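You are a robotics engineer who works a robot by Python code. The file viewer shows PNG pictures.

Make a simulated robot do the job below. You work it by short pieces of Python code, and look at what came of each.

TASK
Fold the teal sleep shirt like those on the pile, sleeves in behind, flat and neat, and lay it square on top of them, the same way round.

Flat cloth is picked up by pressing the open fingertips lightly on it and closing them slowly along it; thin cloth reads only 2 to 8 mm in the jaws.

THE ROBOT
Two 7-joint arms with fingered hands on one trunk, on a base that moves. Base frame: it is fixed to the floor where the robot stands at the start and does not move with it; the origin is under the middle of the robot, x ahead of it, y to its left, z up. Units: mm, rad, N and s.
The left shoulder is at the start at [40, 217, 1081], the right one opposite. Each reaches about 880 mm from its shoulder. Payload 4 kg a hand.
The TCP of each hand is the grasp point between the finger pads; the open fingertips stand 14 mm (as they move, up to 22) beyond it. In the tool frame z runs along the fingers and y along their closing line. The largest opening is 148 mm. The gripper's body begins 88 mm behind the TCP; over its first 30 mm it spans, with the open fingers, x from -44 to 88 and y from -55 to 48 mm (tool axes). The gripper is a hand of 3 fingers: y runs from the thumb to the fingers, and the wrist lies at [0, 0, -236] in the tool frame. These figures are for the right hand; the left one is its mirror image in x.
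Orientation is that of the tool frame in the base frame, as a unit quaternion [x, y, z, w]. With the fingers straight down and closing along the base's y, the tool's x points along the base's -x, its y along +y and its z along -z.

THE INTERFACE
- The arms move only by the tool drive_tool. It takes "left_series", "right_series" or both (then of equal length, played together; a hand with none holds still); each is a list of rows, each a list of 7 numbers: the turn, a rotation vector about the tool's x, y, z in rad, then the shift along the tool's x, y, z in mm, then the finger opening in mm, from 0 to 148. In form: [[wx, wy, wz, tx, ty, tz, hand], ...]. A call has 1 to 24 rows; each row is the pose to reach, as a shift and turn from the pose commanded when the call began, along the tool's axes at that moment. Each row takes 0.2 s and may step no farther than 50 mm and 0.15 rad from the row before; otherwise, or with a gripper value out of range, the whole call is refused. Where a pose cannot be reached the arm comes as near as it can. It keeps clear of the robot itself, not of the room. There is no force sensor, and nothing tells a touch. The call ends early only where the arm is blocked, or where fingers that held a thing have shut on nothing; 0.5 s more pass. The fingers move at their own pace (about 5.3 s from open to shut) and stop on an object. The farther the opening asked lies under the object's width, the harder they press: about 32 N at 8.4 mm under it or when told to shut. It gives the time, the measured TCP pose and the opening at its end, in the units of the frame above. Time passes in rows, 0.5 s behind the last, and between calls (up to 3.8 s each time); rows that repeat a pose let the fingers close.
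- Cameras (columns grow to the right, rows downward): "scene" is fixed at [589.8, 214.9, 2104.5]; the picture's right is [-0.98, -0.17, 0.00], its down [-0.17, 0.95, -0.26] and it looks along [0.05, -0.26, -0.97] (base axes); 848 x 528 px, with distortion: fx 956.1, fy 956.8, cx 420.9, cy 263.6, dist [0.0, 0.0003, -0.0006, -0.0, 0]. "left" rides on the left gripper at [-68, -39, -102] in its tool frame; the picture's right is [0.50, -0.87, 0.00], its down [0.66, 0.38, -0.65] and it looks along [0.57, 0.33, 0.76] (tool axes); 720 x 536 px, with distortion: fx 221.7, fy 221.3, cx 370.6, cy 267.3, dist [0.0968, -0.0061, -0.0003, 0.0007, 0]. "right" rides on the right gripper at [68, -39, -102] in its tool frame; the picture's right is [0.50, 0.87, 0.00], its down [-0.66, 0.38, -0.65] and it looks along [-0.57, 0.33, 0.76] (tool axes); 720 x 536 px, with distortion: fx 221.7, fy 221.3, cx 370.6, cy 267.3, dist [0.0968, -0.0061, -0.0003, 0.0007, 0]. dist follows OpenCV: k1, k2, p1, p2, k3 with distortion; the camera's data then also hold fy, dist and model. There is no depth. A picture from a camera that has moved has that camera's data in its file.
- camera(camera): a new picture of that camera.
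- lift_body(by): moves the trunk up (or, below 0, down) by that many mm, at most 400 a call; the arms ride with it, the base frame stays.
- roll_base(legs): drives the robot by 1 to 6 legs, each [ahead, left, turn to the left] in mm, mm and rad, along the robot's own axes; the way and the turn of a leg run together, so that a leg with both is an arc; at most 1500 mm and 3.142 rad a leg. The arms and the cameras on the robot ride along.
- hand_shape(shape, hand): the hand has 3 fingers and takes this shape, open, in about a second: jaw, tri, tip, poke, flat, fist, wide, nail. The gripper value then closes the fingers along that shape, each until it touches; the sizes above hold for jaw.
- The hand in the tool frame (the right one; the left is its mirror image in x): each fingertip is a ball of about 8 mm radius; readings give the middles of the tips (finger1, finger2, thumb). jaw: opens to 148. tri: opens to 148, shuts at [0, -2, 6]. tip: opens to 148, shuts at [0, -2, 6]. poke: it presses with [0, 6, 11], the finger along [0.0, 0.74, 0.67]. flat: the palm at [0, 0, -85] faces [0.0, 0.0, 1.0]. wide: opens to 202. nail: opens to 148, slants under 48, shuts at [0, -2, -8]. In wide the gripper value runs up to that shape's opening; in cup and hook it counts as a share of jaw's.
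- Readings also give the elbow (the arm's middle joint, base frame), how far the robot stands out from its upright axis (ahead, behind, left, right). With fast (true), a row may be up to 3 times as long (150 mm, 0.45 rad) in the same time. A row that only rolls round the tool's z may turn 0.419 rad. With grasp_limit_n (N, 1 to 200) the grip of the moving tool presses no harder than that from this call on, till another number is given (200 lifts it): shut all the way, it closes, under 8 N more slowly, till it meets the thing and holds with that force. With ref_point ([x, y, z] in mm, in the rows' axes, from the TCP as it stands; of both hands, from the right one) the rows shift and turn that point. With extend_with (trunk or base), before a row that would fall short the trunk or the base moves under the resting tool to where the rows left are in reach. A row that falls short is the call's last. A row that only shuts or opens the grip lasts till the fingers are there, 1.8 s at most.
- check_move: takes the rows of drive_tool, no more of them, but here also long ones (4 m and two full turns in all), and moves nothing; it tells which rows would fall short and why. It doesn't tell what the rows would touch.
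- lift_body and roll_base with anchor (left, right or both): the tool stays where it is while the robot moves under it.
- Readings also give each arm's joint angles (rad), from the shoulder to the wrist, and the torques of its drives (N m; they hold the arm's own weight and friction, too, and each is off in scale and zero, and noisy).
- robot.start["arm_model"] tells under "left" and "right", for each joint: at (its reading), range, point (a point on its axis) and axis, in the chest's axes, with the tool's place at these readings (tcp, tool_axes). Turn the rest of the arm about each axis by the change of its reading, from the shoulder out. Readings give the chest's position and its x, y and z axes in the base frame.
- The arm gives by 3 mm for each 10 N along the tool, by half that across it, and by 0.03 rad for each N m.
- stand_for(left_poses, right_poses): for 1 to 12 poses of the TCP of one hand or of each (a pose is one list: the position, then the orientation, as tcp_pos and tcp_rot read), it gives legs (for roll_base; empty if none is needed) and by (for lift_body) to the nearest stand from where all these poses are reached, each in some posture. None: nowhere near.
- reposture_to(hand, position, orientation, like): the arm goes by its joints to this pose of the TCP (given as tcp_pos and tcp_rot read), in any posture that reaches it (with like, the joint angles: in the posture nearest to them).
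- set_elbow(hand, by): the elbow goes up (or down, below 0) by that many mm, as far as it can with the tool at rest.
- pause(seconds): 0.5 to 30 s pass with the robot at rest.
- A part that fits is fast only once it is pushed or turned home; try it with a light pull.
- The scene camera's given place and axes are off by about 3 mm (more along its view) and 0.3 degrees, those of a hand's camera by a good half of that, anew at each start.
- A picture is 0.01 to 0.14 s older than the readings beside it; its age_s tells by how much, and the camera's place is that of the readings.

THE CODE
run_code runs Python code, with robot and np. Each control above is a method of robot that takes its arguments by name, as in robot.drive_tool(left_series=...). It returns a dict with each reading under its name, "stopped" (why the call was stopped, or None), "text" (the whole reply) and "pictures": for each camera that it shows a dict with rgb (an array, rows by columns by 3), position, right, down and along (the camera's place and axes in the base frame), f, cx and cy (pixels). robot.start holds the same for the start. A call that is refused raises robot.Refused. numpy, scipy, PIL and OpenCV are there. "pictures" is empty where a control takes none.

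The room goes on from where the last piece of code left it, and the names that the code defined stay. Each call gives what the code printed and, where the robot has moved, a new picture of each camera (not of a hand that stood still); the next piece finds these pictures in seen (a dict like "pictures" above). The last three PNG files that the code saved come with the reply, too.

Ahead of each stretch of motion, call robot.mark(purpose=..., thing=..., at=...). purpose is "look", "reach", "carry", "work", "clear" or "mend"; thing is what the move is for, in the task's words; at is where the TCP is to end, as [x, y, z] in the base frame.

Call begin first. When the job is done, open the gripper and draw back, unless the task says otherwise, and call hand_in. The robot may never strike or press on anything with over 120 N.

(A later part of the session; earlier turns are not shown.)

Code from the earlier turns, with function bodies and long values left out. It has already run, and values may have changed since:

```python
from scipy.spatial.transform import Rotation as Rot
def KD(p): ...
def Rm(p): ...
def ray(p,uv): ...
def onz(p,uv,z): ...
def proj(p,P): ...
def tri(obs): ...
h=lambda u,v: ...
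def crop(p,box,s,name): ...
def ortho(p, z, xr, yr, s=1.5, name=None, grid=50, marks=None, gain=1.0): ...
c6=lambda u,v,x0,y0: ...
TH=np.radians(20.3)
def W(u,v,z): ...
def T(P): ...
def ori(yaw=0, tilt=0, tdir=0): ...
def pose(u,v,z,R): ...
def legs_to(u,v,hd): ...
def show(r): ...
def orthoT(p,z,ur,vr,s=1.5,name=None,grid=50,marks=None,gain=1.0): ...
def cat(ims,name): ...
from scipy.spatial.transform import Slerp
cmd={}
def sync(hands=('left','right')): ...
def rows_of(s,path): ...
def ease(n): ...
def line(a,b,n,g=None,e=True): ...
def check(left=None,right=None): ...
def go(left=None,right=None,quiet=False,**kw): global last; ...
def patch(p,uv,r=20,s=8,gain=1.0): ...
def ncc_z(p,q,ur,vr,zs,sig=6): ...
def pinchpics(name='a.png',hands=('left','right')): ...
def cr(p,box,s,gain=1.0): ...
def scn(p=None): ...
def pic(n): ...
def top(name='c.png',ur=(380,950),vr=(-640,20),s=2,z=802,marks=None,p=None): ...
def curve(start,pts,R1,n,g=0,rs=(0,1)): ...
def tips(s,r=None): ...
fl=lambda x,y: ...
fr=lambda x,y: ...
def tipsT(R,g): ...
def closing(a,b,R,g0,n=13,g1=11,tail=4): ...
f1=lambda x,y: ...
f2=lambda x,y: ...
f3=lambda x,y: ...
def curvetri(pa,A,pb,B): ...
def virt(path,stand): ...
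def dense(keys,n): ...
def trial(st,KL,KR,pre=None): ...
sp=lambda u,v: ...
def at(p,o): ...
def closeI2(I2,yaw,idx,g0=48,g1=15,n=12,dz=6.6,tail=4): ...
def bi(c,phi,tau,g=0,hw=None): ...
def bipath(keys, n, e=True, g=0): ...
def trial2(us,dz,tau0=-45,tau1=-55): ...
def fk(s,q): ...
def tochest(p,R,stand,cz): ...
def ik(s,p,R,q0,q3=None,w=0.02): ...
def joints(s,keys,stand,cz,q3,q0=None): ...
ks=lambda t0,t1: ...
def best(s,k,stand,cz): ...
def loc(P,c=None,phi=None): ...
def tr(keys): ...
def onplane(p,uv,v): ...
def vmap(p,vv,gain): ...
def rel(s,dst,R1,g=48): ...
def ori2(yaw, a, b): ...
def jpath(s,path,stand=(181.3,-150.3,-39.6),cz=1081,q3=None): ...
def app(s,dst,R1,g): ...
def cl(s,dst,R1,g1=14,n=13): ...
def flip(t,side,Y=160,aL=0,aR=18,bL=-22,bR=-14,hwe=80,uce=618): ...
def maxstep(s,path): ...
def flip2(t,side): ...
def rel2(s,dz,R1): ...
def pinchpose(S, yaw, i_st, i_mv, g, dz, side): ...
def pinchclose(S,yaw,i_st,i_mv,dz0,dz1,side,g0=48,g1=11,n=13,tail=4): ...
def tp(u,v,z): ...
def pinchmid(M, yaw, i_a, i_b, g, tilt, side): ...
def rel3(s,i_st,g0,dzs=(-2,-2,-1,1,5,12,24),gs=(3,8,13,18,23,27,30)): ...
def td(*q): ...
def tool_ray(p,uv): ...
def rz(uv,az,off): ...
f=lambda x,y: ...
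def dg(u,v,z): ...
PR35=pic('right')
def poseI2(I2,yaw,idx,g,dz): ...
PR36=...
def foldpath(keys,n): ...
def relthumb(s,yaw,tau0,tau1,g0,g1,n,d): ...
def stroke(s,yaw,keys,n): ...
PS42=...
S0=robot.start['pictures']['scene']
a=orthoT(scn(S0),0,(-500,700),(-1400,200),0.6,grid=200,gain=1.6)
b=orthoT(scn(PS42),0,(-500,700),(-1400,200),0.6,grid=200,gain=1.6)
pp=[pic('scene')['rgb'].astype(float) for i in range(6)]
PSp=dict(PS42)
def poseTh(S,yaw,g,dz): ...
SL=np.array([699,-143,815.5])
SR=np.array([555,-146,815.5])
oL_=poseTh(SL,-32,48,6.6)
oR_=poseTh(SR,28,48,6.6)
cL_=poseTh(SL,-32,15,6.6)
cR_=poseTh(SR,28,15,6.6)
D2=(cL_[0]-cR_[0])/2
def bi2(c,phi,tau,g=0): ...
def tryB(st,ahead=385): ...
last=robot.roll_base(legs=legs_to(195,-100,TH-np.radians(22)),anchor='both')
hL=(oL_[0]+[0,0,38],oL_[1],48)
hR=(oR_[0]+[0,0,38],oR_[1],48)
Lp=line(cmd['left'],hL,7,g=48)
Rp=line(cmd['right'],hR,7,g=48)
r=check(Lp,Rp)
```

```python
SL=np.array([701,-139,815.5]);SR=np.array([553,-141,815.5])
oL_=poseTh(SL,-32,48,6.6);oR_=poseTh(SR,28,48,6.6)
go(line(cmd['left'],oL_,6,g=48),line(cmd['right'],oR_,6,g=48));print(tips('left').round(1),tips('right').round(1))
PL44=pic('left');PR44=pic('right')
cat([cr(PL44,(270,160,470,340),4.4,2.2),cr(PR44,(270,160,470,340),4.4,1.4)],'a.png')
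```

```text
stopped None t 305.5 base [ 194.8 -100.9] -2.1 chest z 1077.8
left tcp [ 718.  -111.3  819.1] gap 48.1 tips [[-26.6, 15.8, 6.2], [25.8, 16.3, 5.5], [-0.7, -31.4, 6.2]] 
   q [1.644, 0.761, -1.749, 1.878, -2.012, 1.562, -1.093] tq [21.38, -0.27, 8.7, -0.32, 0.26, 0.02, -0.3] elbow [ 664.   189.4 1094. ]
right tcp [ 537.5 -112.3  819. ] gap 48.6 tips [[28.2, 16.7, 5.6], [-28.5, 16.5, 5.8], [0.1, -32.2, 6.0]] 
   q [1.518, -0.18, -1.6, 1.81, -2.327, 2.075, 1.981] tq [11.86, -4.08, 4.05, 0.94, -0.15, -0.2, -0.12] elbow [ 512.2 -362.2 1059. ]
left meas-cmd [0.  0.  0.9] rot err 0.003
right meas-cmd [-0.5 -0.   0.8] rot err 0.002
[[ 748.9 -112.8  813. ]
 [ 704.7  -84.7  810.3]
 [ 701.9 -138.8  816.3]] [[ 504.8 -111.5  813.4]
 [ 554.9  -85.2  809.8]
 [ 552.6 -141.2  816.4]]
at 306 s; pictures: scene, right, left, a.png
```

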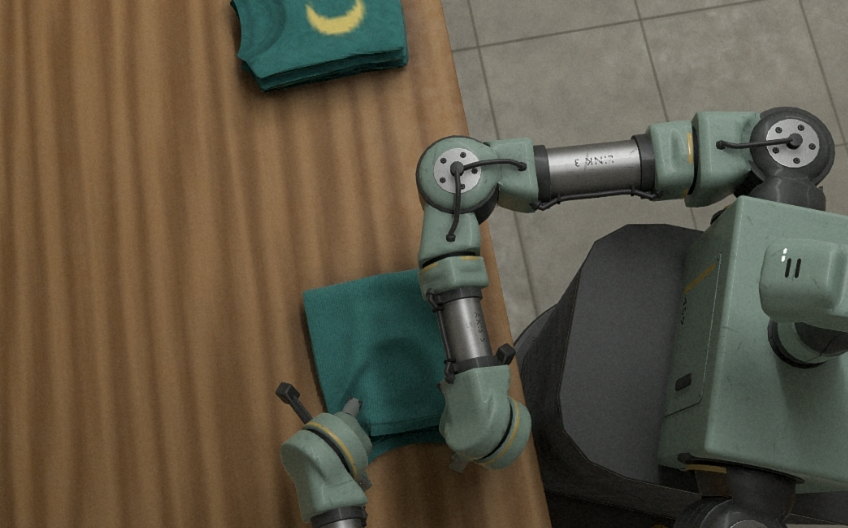

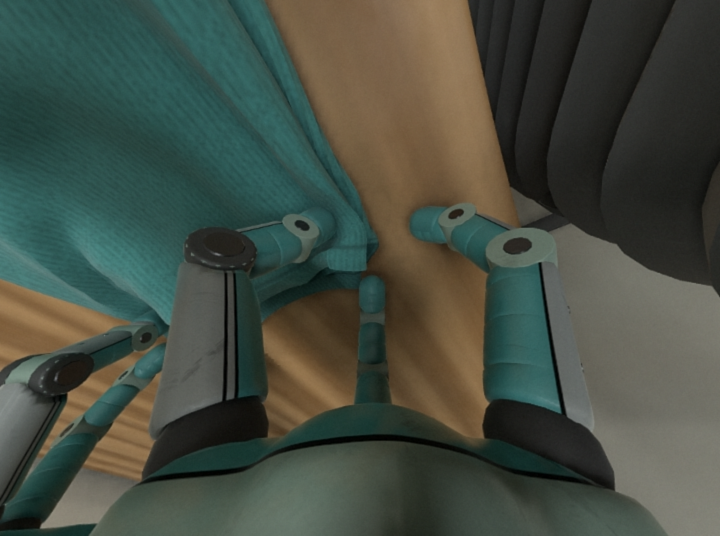

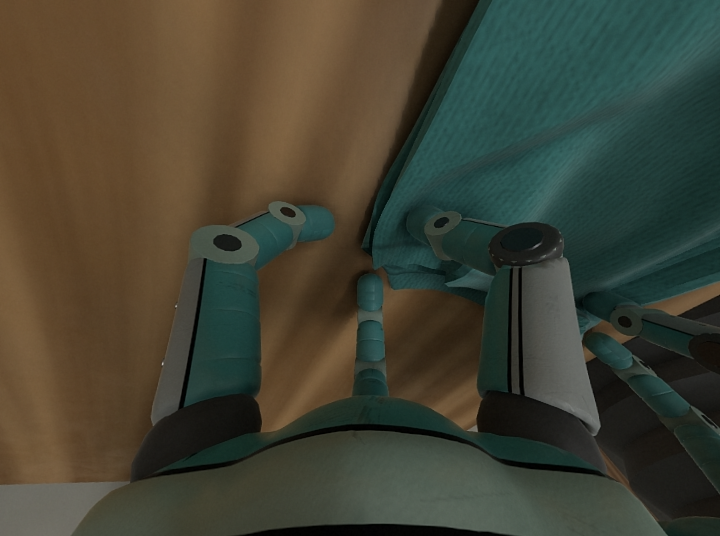

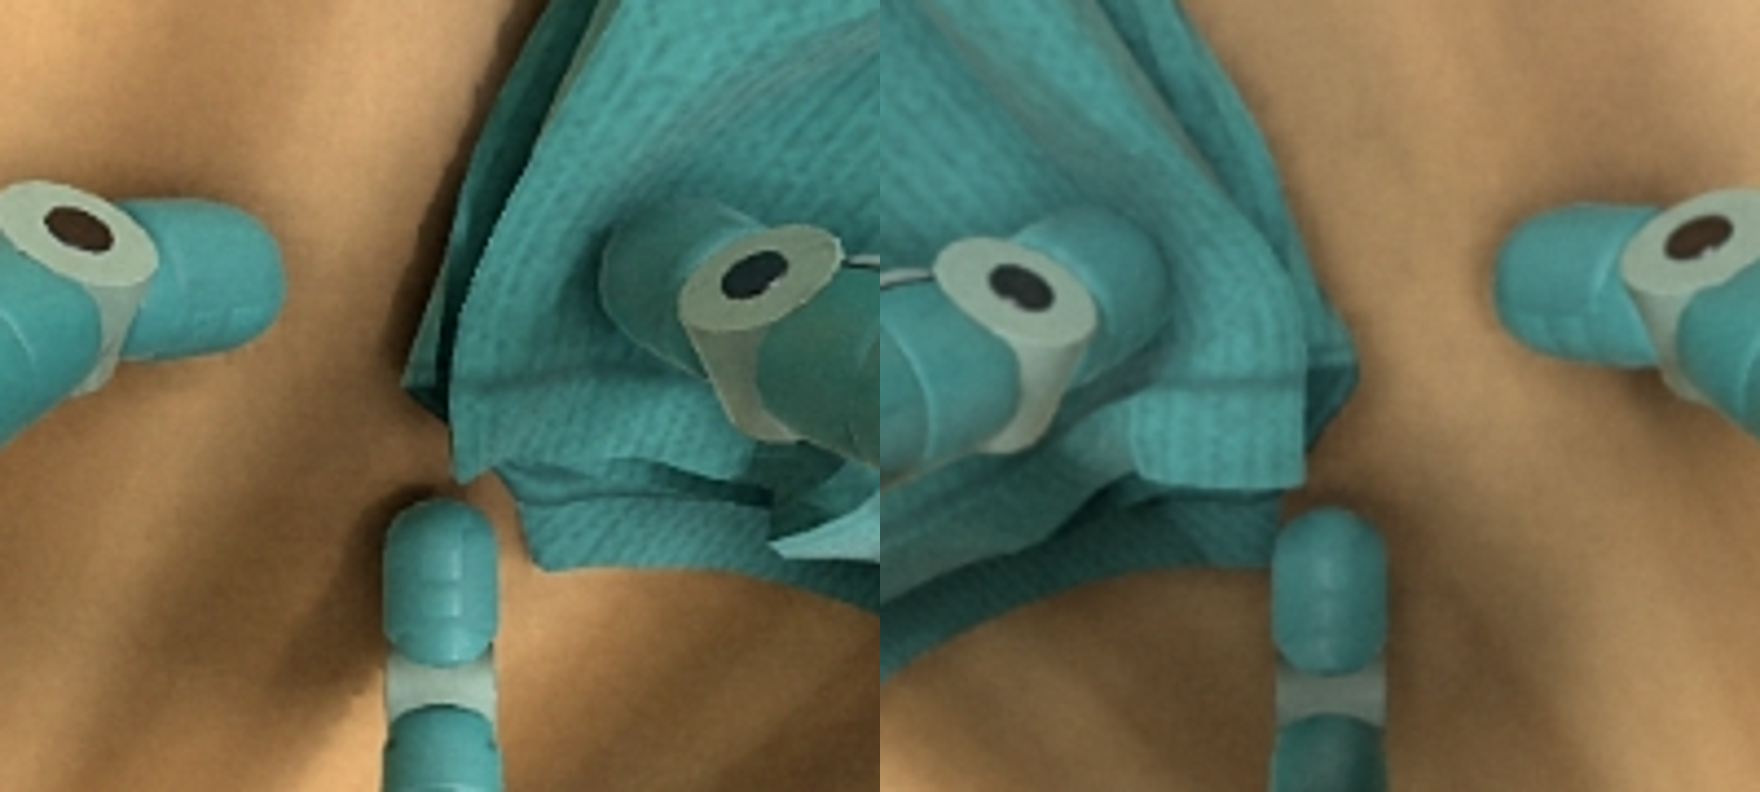

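```python
def closeTh(S,yaw,dz,g0=48,g1=15,n=12,tail=4):
    out=[poseTh(S,yaw,g0+(g1-g0)*(i+1)/n,dz) for i in range(n)]
    return out+[(out[-1][0],out[-1][1],0)]*tail
Lp=closeTh(SL+[0,0,-1.0],-32,6.6);Rp=closeTh(SR+[0,0,-0.7],28,6.6)
r=check(Lp,Rp)
if 'every row' in r['text']:
    go(Lp,Rp,grasp_limit_n=7);print(tips('left').round(1),tips('right').round(1))
    PL45=pic('left');PR45=pic('right');PS45=pic('scene')
    top('c.png',ur=(480,780),vr=(-420,-40),s=3.6,z=815,p=PS45)
    cat([cr(PL45,(270,160,470,340),4.4,2.2),cr(PR45,(270,160,470,340),4.4,1.4)],'a.png')
```

```text
every row is in reach
left fingertips at the last pose, as now bent (base frame): [[738.0, 138.0, 811.0], [686.0, 148.0, 804.0], [702.0, 97.0, 818.0]]
right fingertips at the last pose, as now bent (base frame): [[526.0, 59.0, 811.0], [563.0, 100.0, 805.0], [580.0, 49.0, 818.0]]
stopped None t 309.7 base [ 194.8 -100.9] -2.1 chest z 1077.7
left tcp [ 709.3 -124.3  818.2] gap 16.0 tips [[-8.7, 4.5, 3.1], [8.3, 4.8, 3.0], [0.2, -11.8, 3.3]] 
   q [1.58, 0.813, -1.679, 1.932, -2.0, 1.449, -1.044] tq [20.85, -0.33, 8.36, 0.23, 0.22, -0.01, -0.27] elbow [ 657.9  207.6 1078. ]
right tcp [ 545.6 -125.7  818.4] gap 15.7 tips [[7.9, 4.4, 2.5], [-7.6, 4.8, 3.4], [0.4, -12.8, 4.6]] 
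   q [1.58, -0.23, -1.674, 1.742, -2.309, 2.124, 1.932] tq [11.79, -2.87, 3.73, 0.98, -0.07, 0.03, -0.11] elbow [ 514.3 -344.8 1077.9]
left meas-cmd [0.1 0.5 1.2] rot err 0.005
right meas-cmd [-0.2  0.6  1.1] rot err 0.005
[[ 719.1 -125.9  815.3]
 [ 704.8 -116.8  813.2]
 [ 702.9 -134.7  817.5]] [[ 536.5 -126.1  816. ]
 [ 550.  -119.   813.2]
 [ 551.2 -138.   816.7]]
at 310 s; pictures: scene, right, left, c.png, a.png
```

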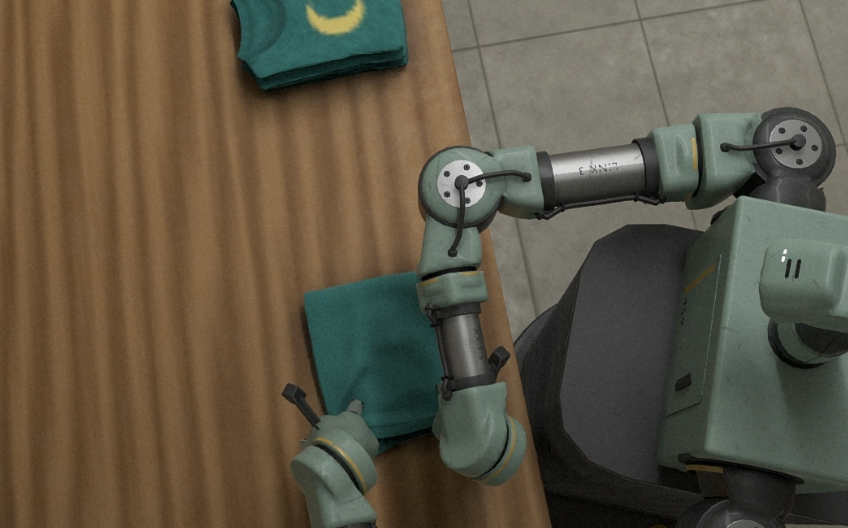

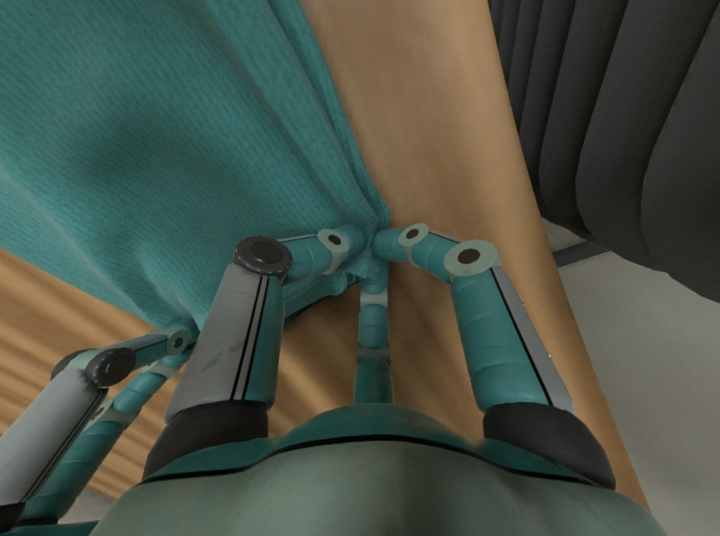

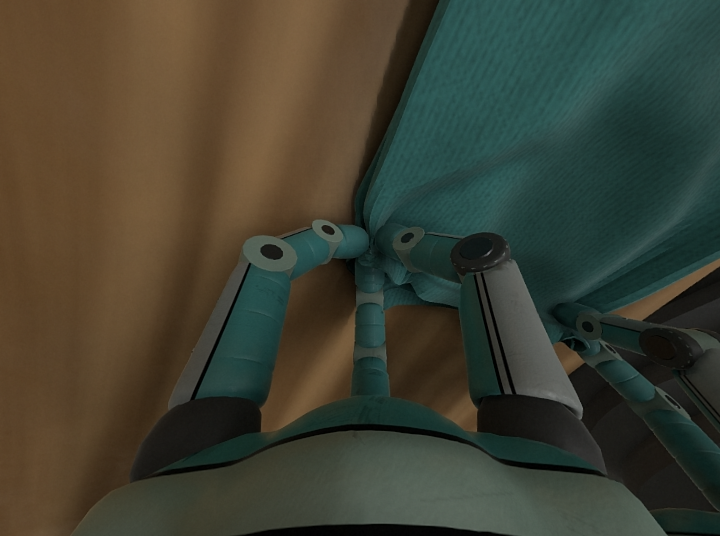

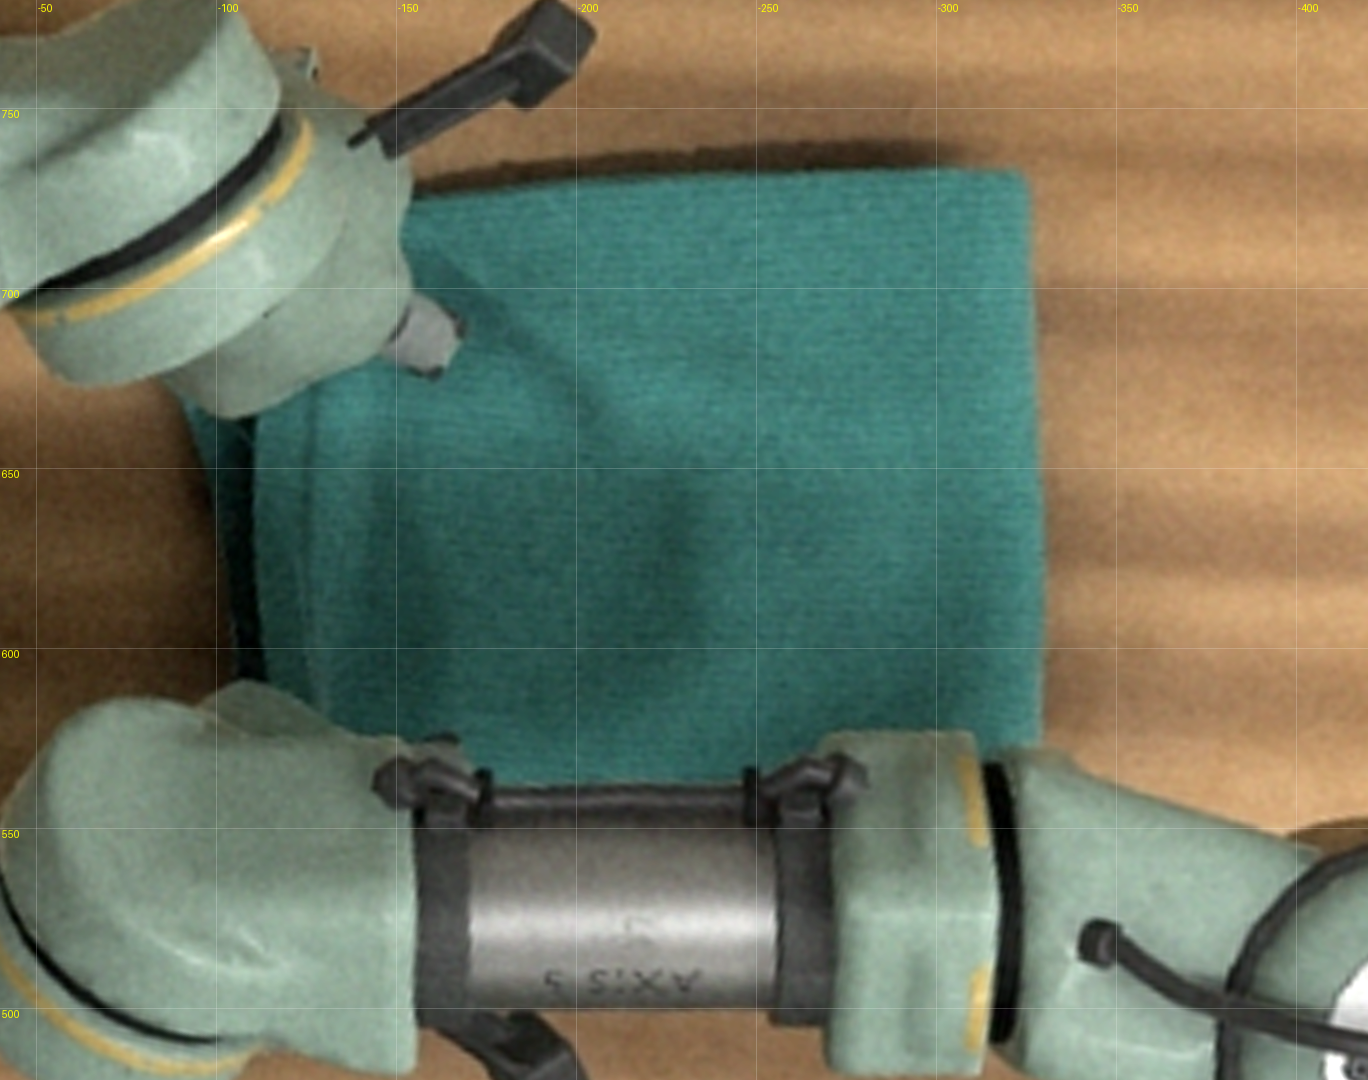

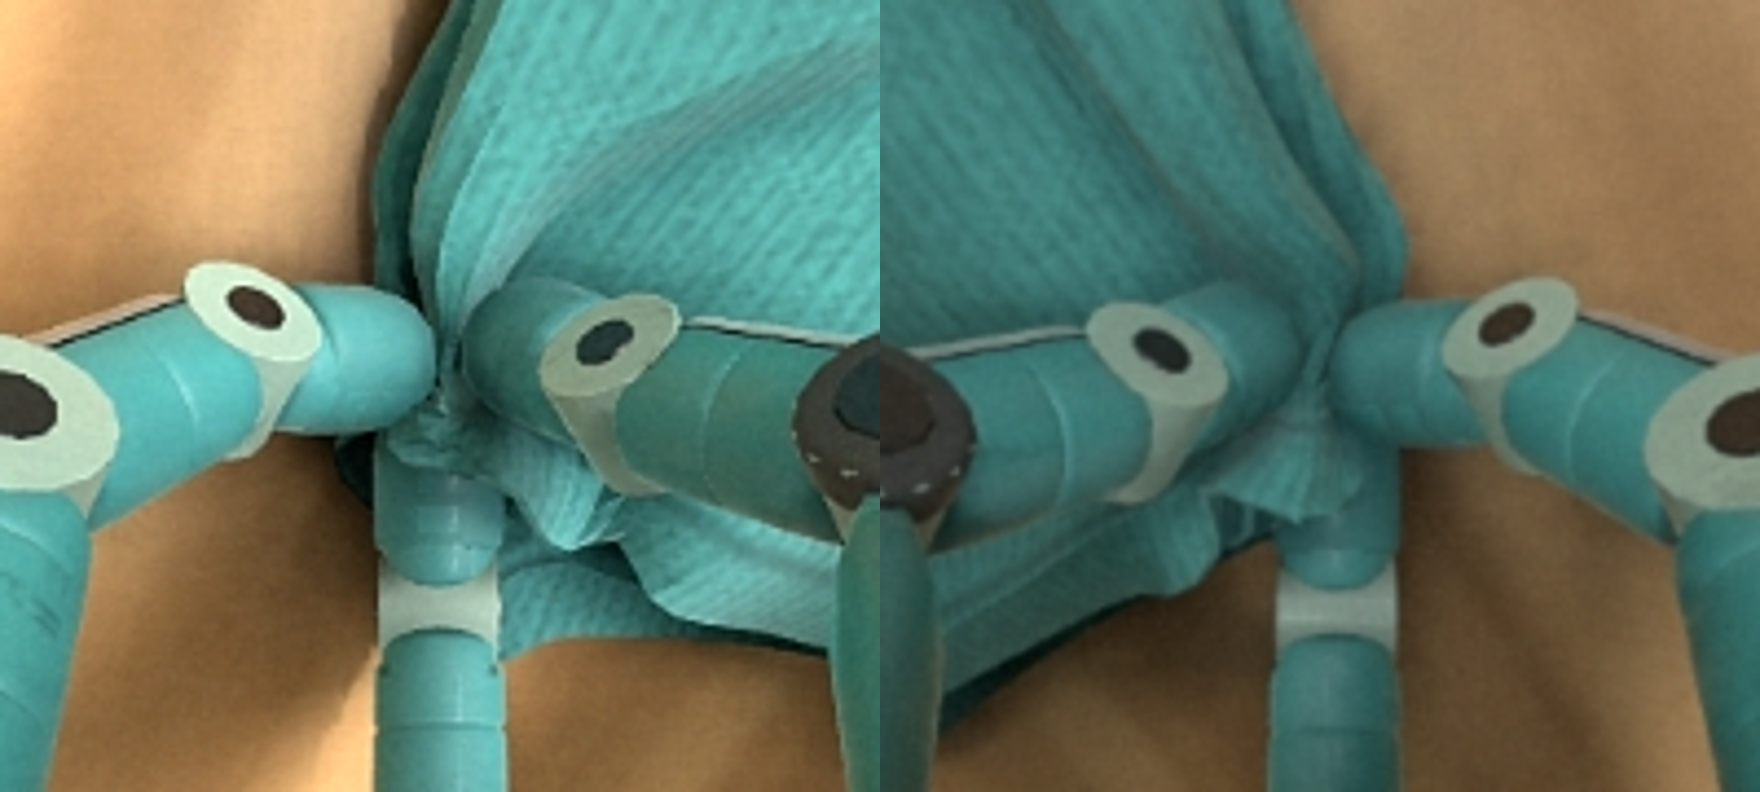

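```python
robot.mark(purpose='carry',thing='folded teal sleep shirt',at=list(map(float,W(730,-660,885))))
pL=cmd['left'][0].copy();pR=cmd['right'][0].copy()
d=np.array([0,-7,40.])
go(line(cmd['left'],(pL+d,ori(-32,14,268),0),6,g=0),line(cmd['right'],(pR+d,ori(28,14,268),0),6,g=0))
PL46=pic('left');PR46=pic('right');PS46=pic('scene')
top('c.png',ur=(480,780),vr=(-420,-40),s=3.6,z=815,p=PS46)
cat([cr(PL46,(250,120,490,360),3.7,2.2),cr(PR46,(250,120,490,360),3.7,1.4)],'a.png')
cat([cr(PL46,(500,240,700,400),4.4,2.6),cr(PR46,(60,260,260,420),4.4,1.7)],'b.png')
```

```text
stopped None t 311.7 base [ 194.8 -100.9] -2.1 chest z 1077.7
left tcp [ 709.3 -131.9  857.1] gap 15.7 tips [[-7.8, 3.9, 3.3], [6.9, 4.7, 3.6], [0.2, -11.8, 3.3]] 
   q [1.658, 0.791, -1.658, 1.923, -1.955, 1.527, -1.061] tq [23.61, -1.14, 9.49, -0.57, 0.3, -0.07, -0.3] elbow [ 660.5  200.3 1100. ]
right tcp [ 545.9 -132.8  857.5] gap 14.4 tips [[6.3, 4.1, 3.4], [-7.6, 4.8, 3.4], [0.4, -12.8, 4.6]] 
   q [1.658, -0.208, -1.616, 1.761, -2.251, 2.162, 1.902] tq [12.88, -1.74, 4.49, 0.6, -0.03, 0.05, -0.1] elbow [ 512.8 -351.8 1108. ]
left meas-cmd [ 0.1 -0.1  0.1] rot err 0.003
right meas-cmd [0.2 0.4 0.2] rot err 0.006
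at 312 s; pictures: scene, right, left, c.png, a.png, b.png
```

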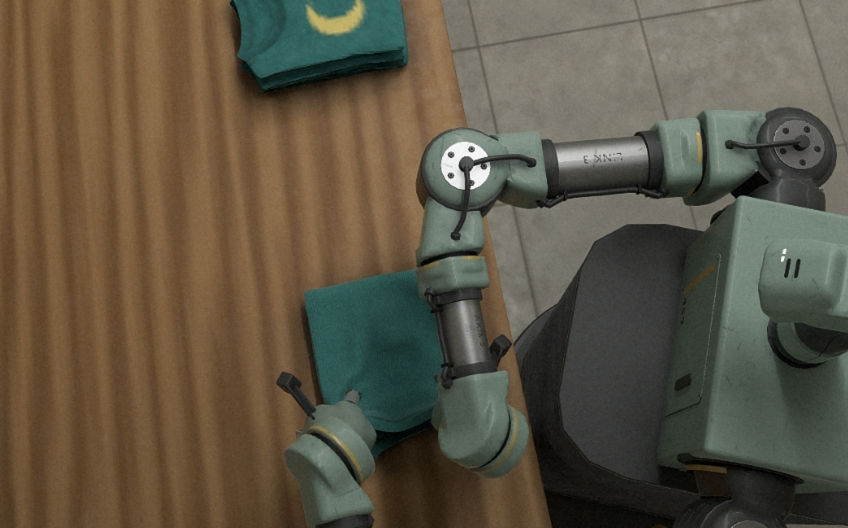

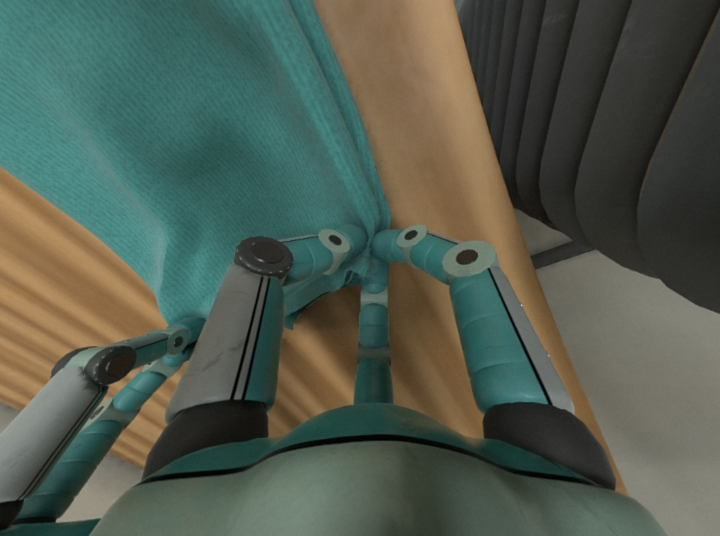

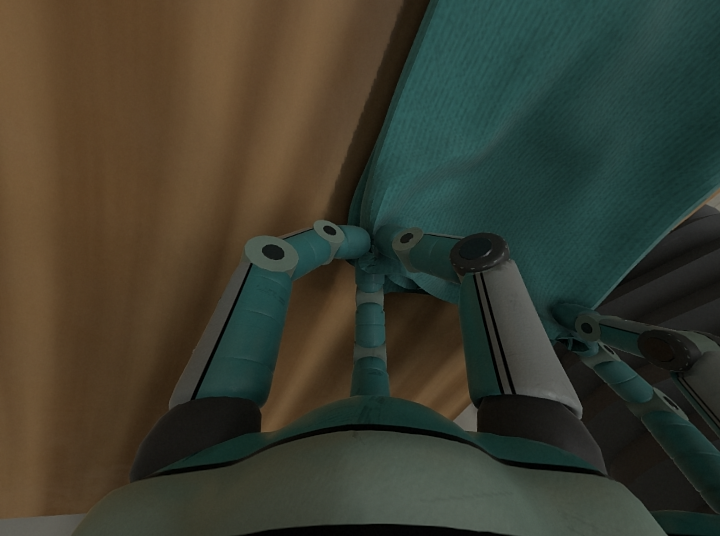

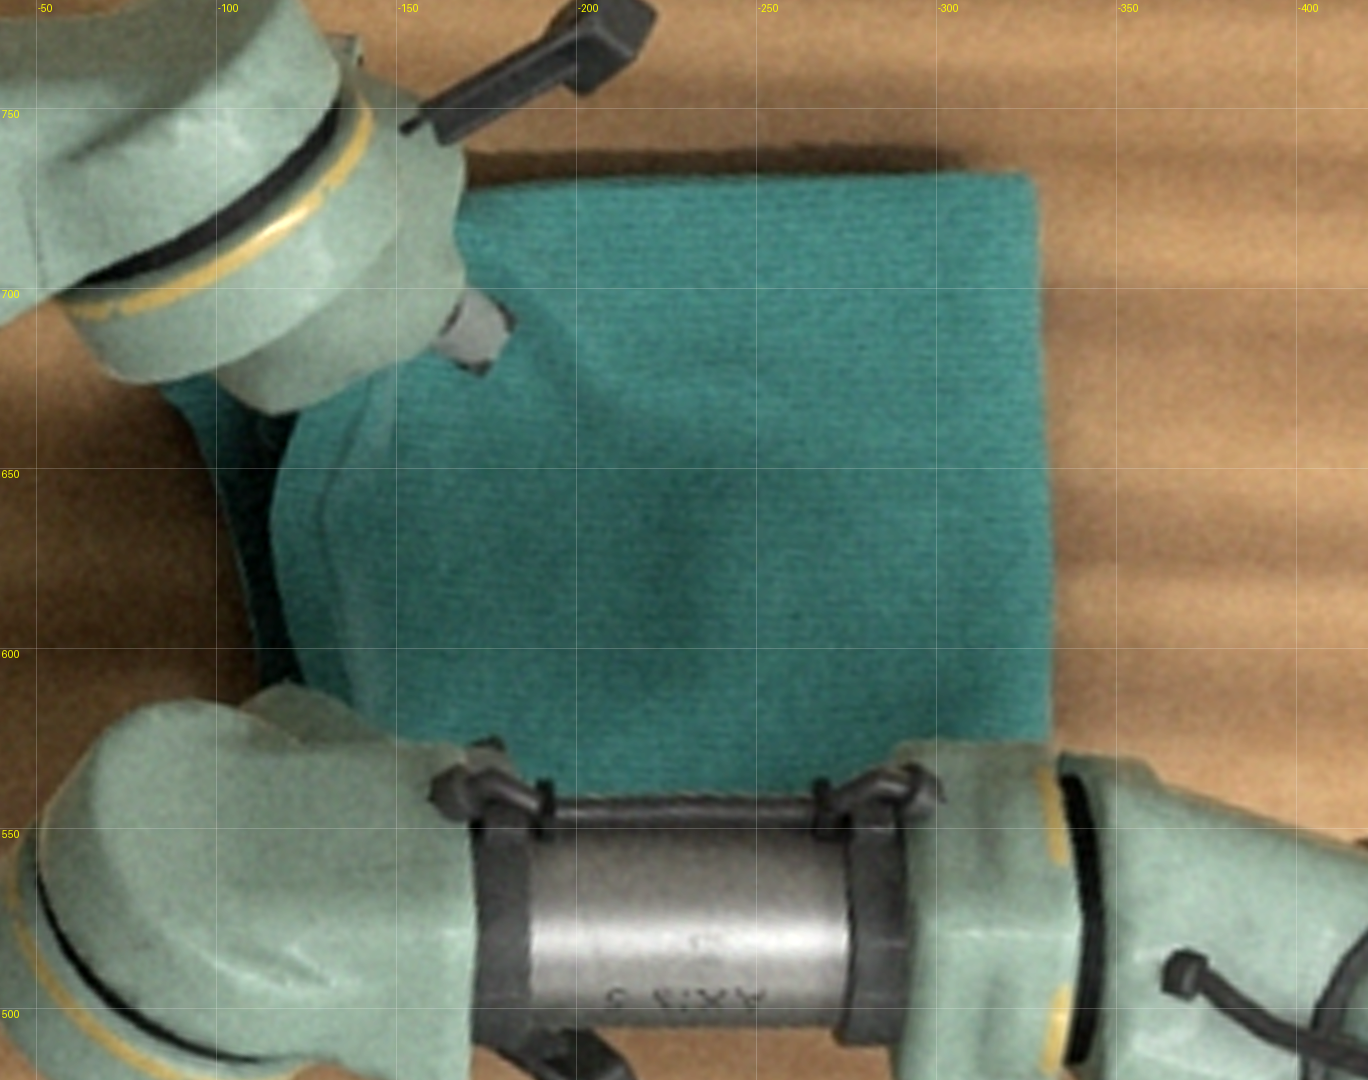

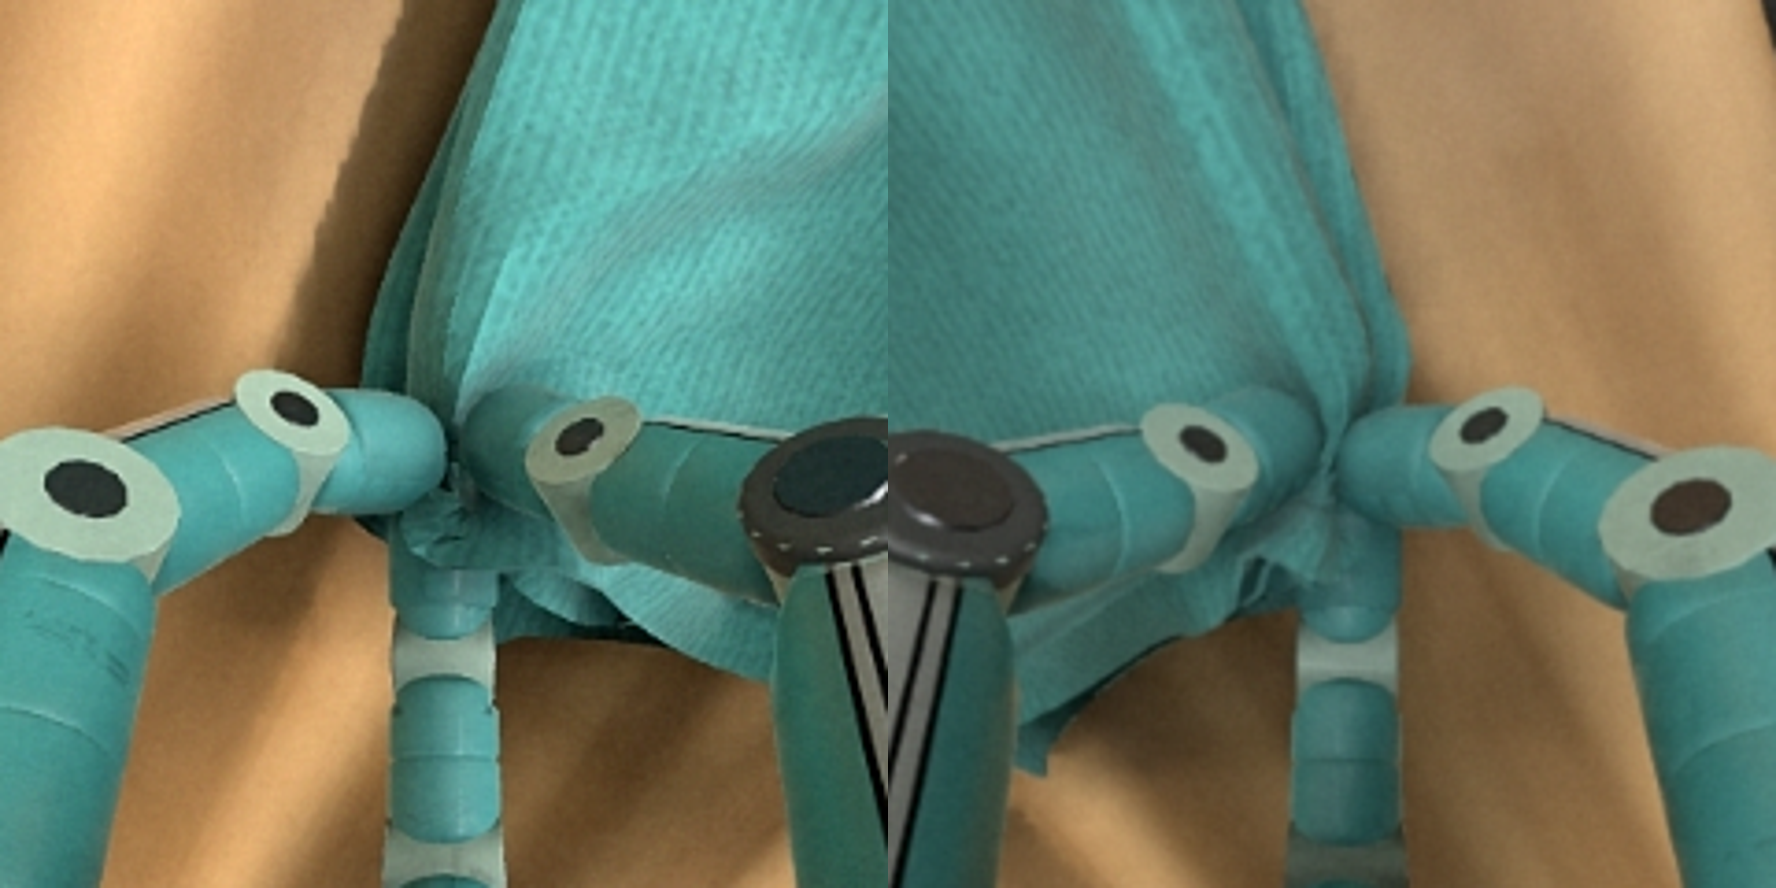

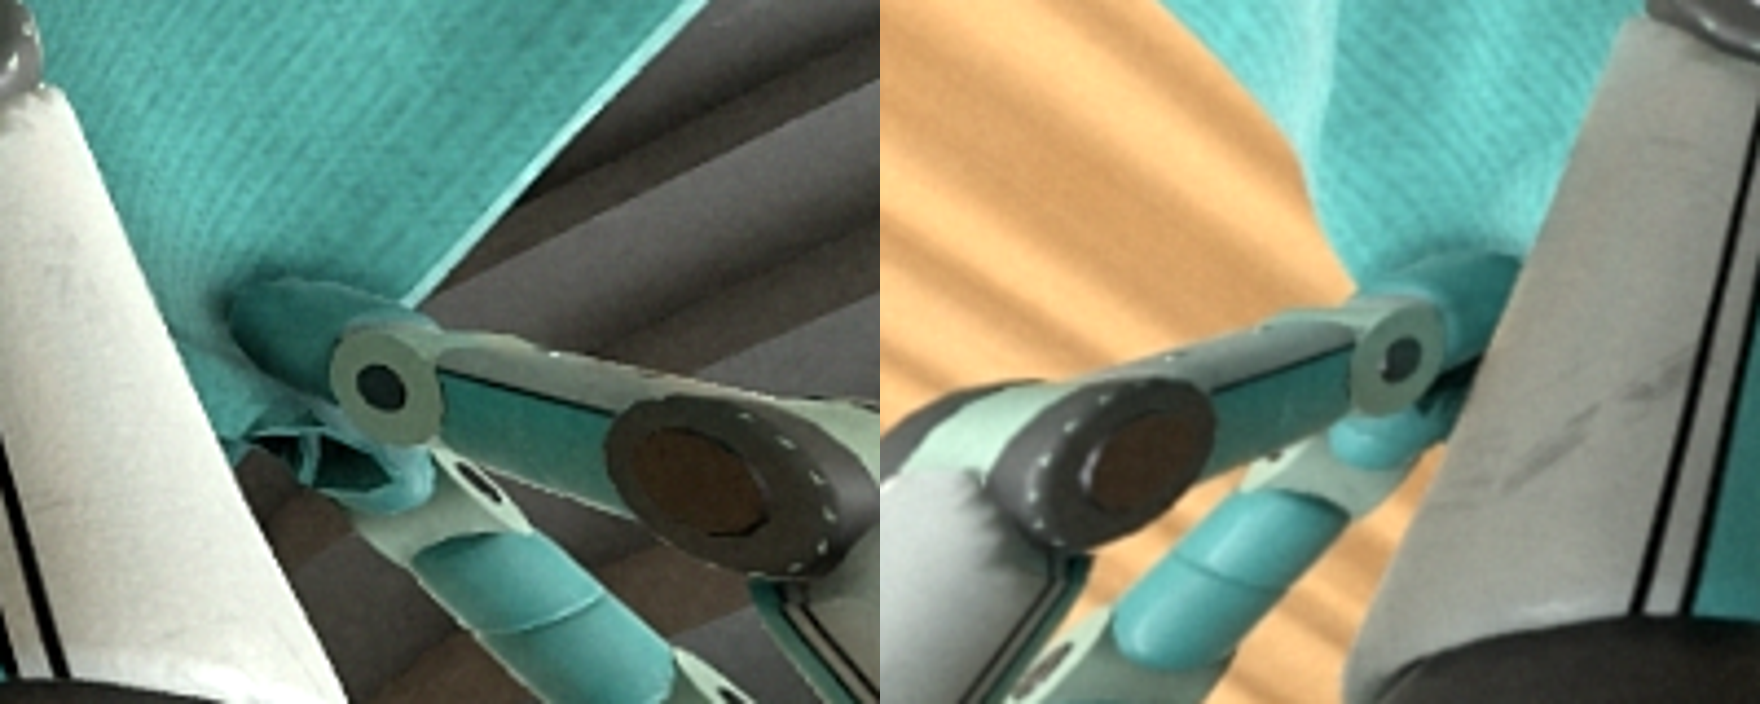

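```python
for z in (802,815,830,845):
    print(z,'far tip (R cam)',T(onz(PR46,(292.4,329.5),z)).round(1),'far corner (L cam)',T(onz(PL46,(349,263),z)).round(1),'before',T(onz(PL45,(347,263),z)).round(1))
cat([orthoT(PL46,806,(640,780),(-220,-60),5,grid=20,gain=2.2),orthoT(PR46,806,(480,720),(-220,-60),3,grid=20,gain=1.5)],'b.png')
cat([cr(PL45,(320,180,440,320),7,2.8),cr(PL46,(320,180,440,320),7,2.8)],'a.png')
cat([cr(PR45,(320,180,440,320),7,1.8),cr(PR46,(320,180,440,320),7,1.8)],'c.png')
```

```text
802 far tip (R cam) [688.8 -75.8 802. ] far corner (L cam) [705.3 -95.7 802. ] before [ 716.  -105.7  802. ]
815 far tip (R cam) [674.8 -83.2 815. ] far corner (L cam) [ 708.5 -101.7  815. ] before [ 719.  -111.6  815. ]
830 far tip (R cam) [658.6 -91.6 830. ] far corner (L cam) [ 712.2 -108.6  830. ] before [ 722.6 -118.4  830. ]
845 far tip (R cam) [ 642.5 -100.1  845. ] far corner (L cam) [ 715.8 -115.4  845. ] before [ 726.1 -125.2  845. ]
at 312 s; pictures: b.png, a.png, c.png
```

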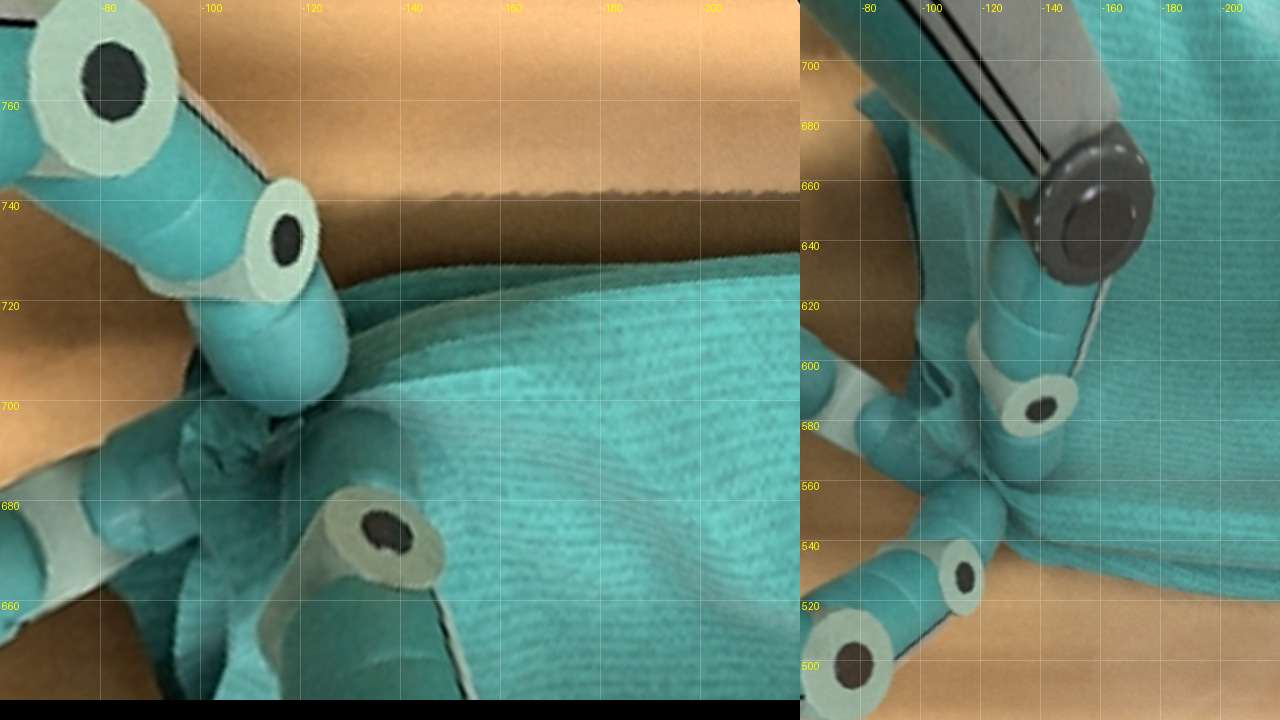

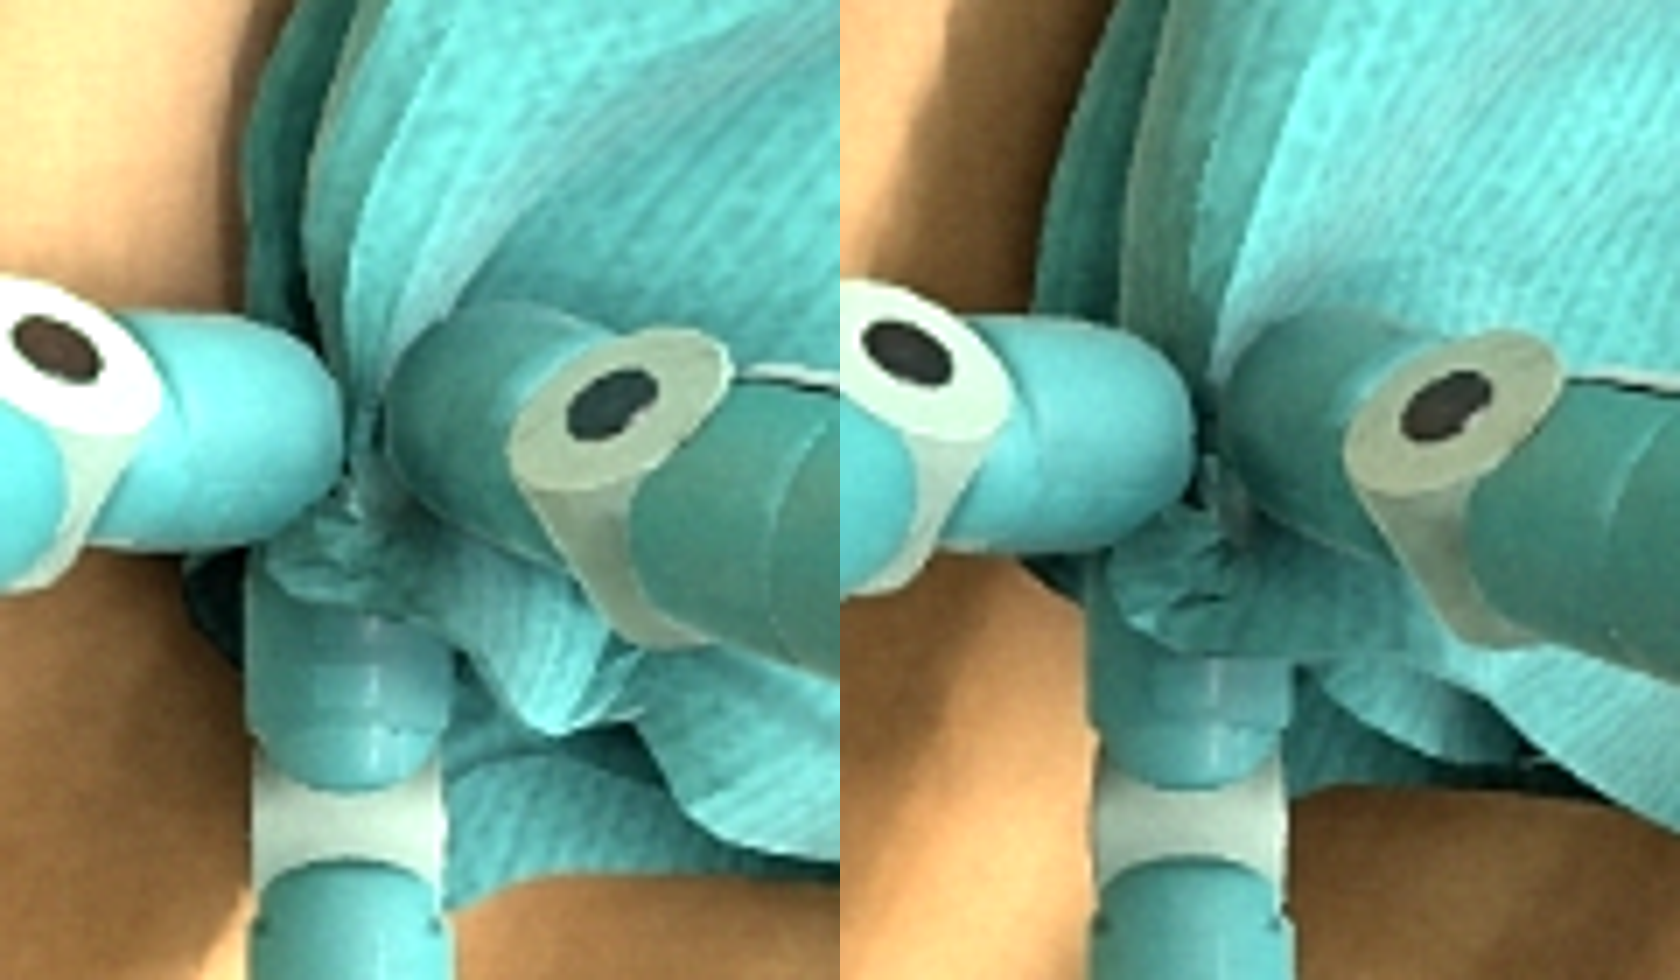

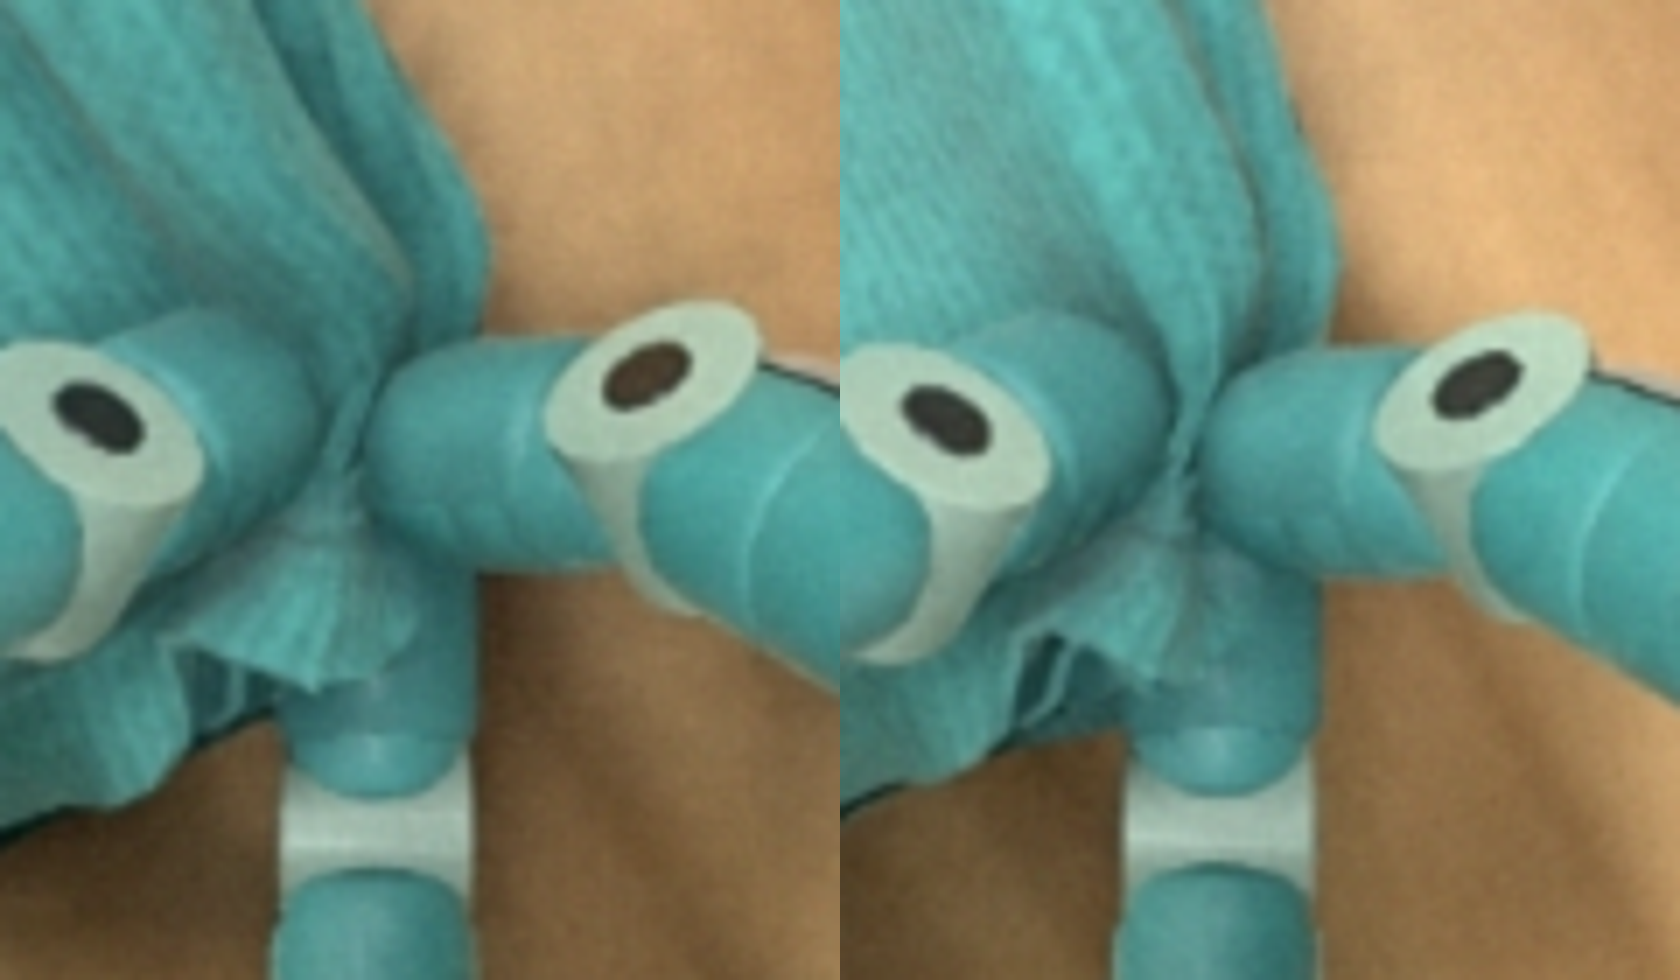

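```python
def poseT2(S,yaw,g,dz):
    # thumb at S, both fingers dz lower
    R=ori(yaw,np.degrees(np.arcsin(dz/(1.5*(8+g/2)))),yaw-90);return (np.array(S,float)-tipsT(R,g)[2],R,g)
Rd=ori(-32,14.2,268)
Lp=line(cmd['left'],(pL+[0,0,1.5],Rd,0),6,g=0);Rp=line(cmd['right'],(pR+[0,0,2.0],ori(28,14,268),0),6,g=0)
S=pL+[0,0,1.5]+tipsT(Rd,15)[2];print(S)
sl=Slerp([0,1],Rot.concatenate([Rd,poseT2(S,-32,56,1.0)[1]]))
for i in range(9):
    t=(i+1)/9;g=15+41*t;R=sl(min(1,t*1.5))
    Lp.append((S+np.array([0,0,0.5])*t-tipsT(R,g)[2],R,g))
Rp+=[Rp[-1]]*9
print([(p+tipsT(R,max(g,15)))[:,2].round(1).tolist() for p,R,g in Lp[5:]],maxstep('left',Lp))
r=check(Lp,Rp)
if 'every row' in r['text']:
    robot.mark(purpose='mend',thing='folded teal sleep shirt, far shoulder corner: pinch anew',at=list(map(float,W(*pL))))
    go(Lp,Rp);print(tips('left').round(1))
    PL47=pic('left');PR47=pic('right');PS47=pic('scene')
    cr(PL47,(270,160,470,340),6,2.4).save('a.png')
    orthoT(PL47,806,(640,780),(-200,-50),7,'b.png',grid=20,gain=2.2)
```

```text
[ 701. -139.  816.]
[[809.4, 812.7, 816.0], [809.7, 812.8, 816.0], [810.2, 813.1, 816.1], [811.1, 813.5, 816.2], [812.2, 814.0, 816.2], [813.7, 814.7, 816.3], [815.5, 815.5, 816.3], [815.5, 815.5, 816.4], [815.5, 815.5, 816.4], [815.5, 815.5, 816.5]] (np.float64(8.4), 0.039)
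every row is in reach
left fingertips at the last pose, as now bent (base frame): [[721.0, 151.0, 819.0], [707.0, 155.0, 819.0], [710.0, 137.0, 818.0]]
right fingertips at the last pose, as now bent (base frame): [[549.0, 69.0, 816.0], [557.0, 79.0, 815.0], [566.0, 62.0, 818.0]]
stopped None t 315.2 base [ 194.8 -100.9] -2.1 chest z 1077.7
left tcp [ 719.7 -108.7  822.2] gap 57.2 tips [[-30.9, 18.2, 6.2], [31.1, 18.5, 6.2], [0.3, -38.5, 6.4]] 
   q [1.686, 0.696, -1.796, 1.826, -2.014, 1.656, -1.122] tq [23.32, -0.2, 8.93, -0.47, 0.11, 0.09, -0.3] elbow [ 669.6  167.1 1106. ]
right tcp [ 545.7 -126.2  820.4] gap 14.4 tips [[6.3, 4.1, 3.4], [-7.6, 4.8, 3.4], [0.4, -12.8, 4.6]] 
   q [1.588, -0.23, -1.674, 1.742, -2.299, 2.117, 1.936] tq [12.06, -2.52, 3.82, 0.71, -0.13, -0.03, -0.08] elbow [ 514.3 -344.8 1081. ]
left meas-cmd [-0.5 -0.4  0.4] rot err 0.004
right meas-cmd [-0.   0.1  1.1] rot err 0.006
[[ 755.5 -109.7  815.7]
 [ 703.   -76.7  815.5]
 [ 699.  -141.4  816.6]]
at 316 s; pictures: scene, right, left, a.png, b.png
```

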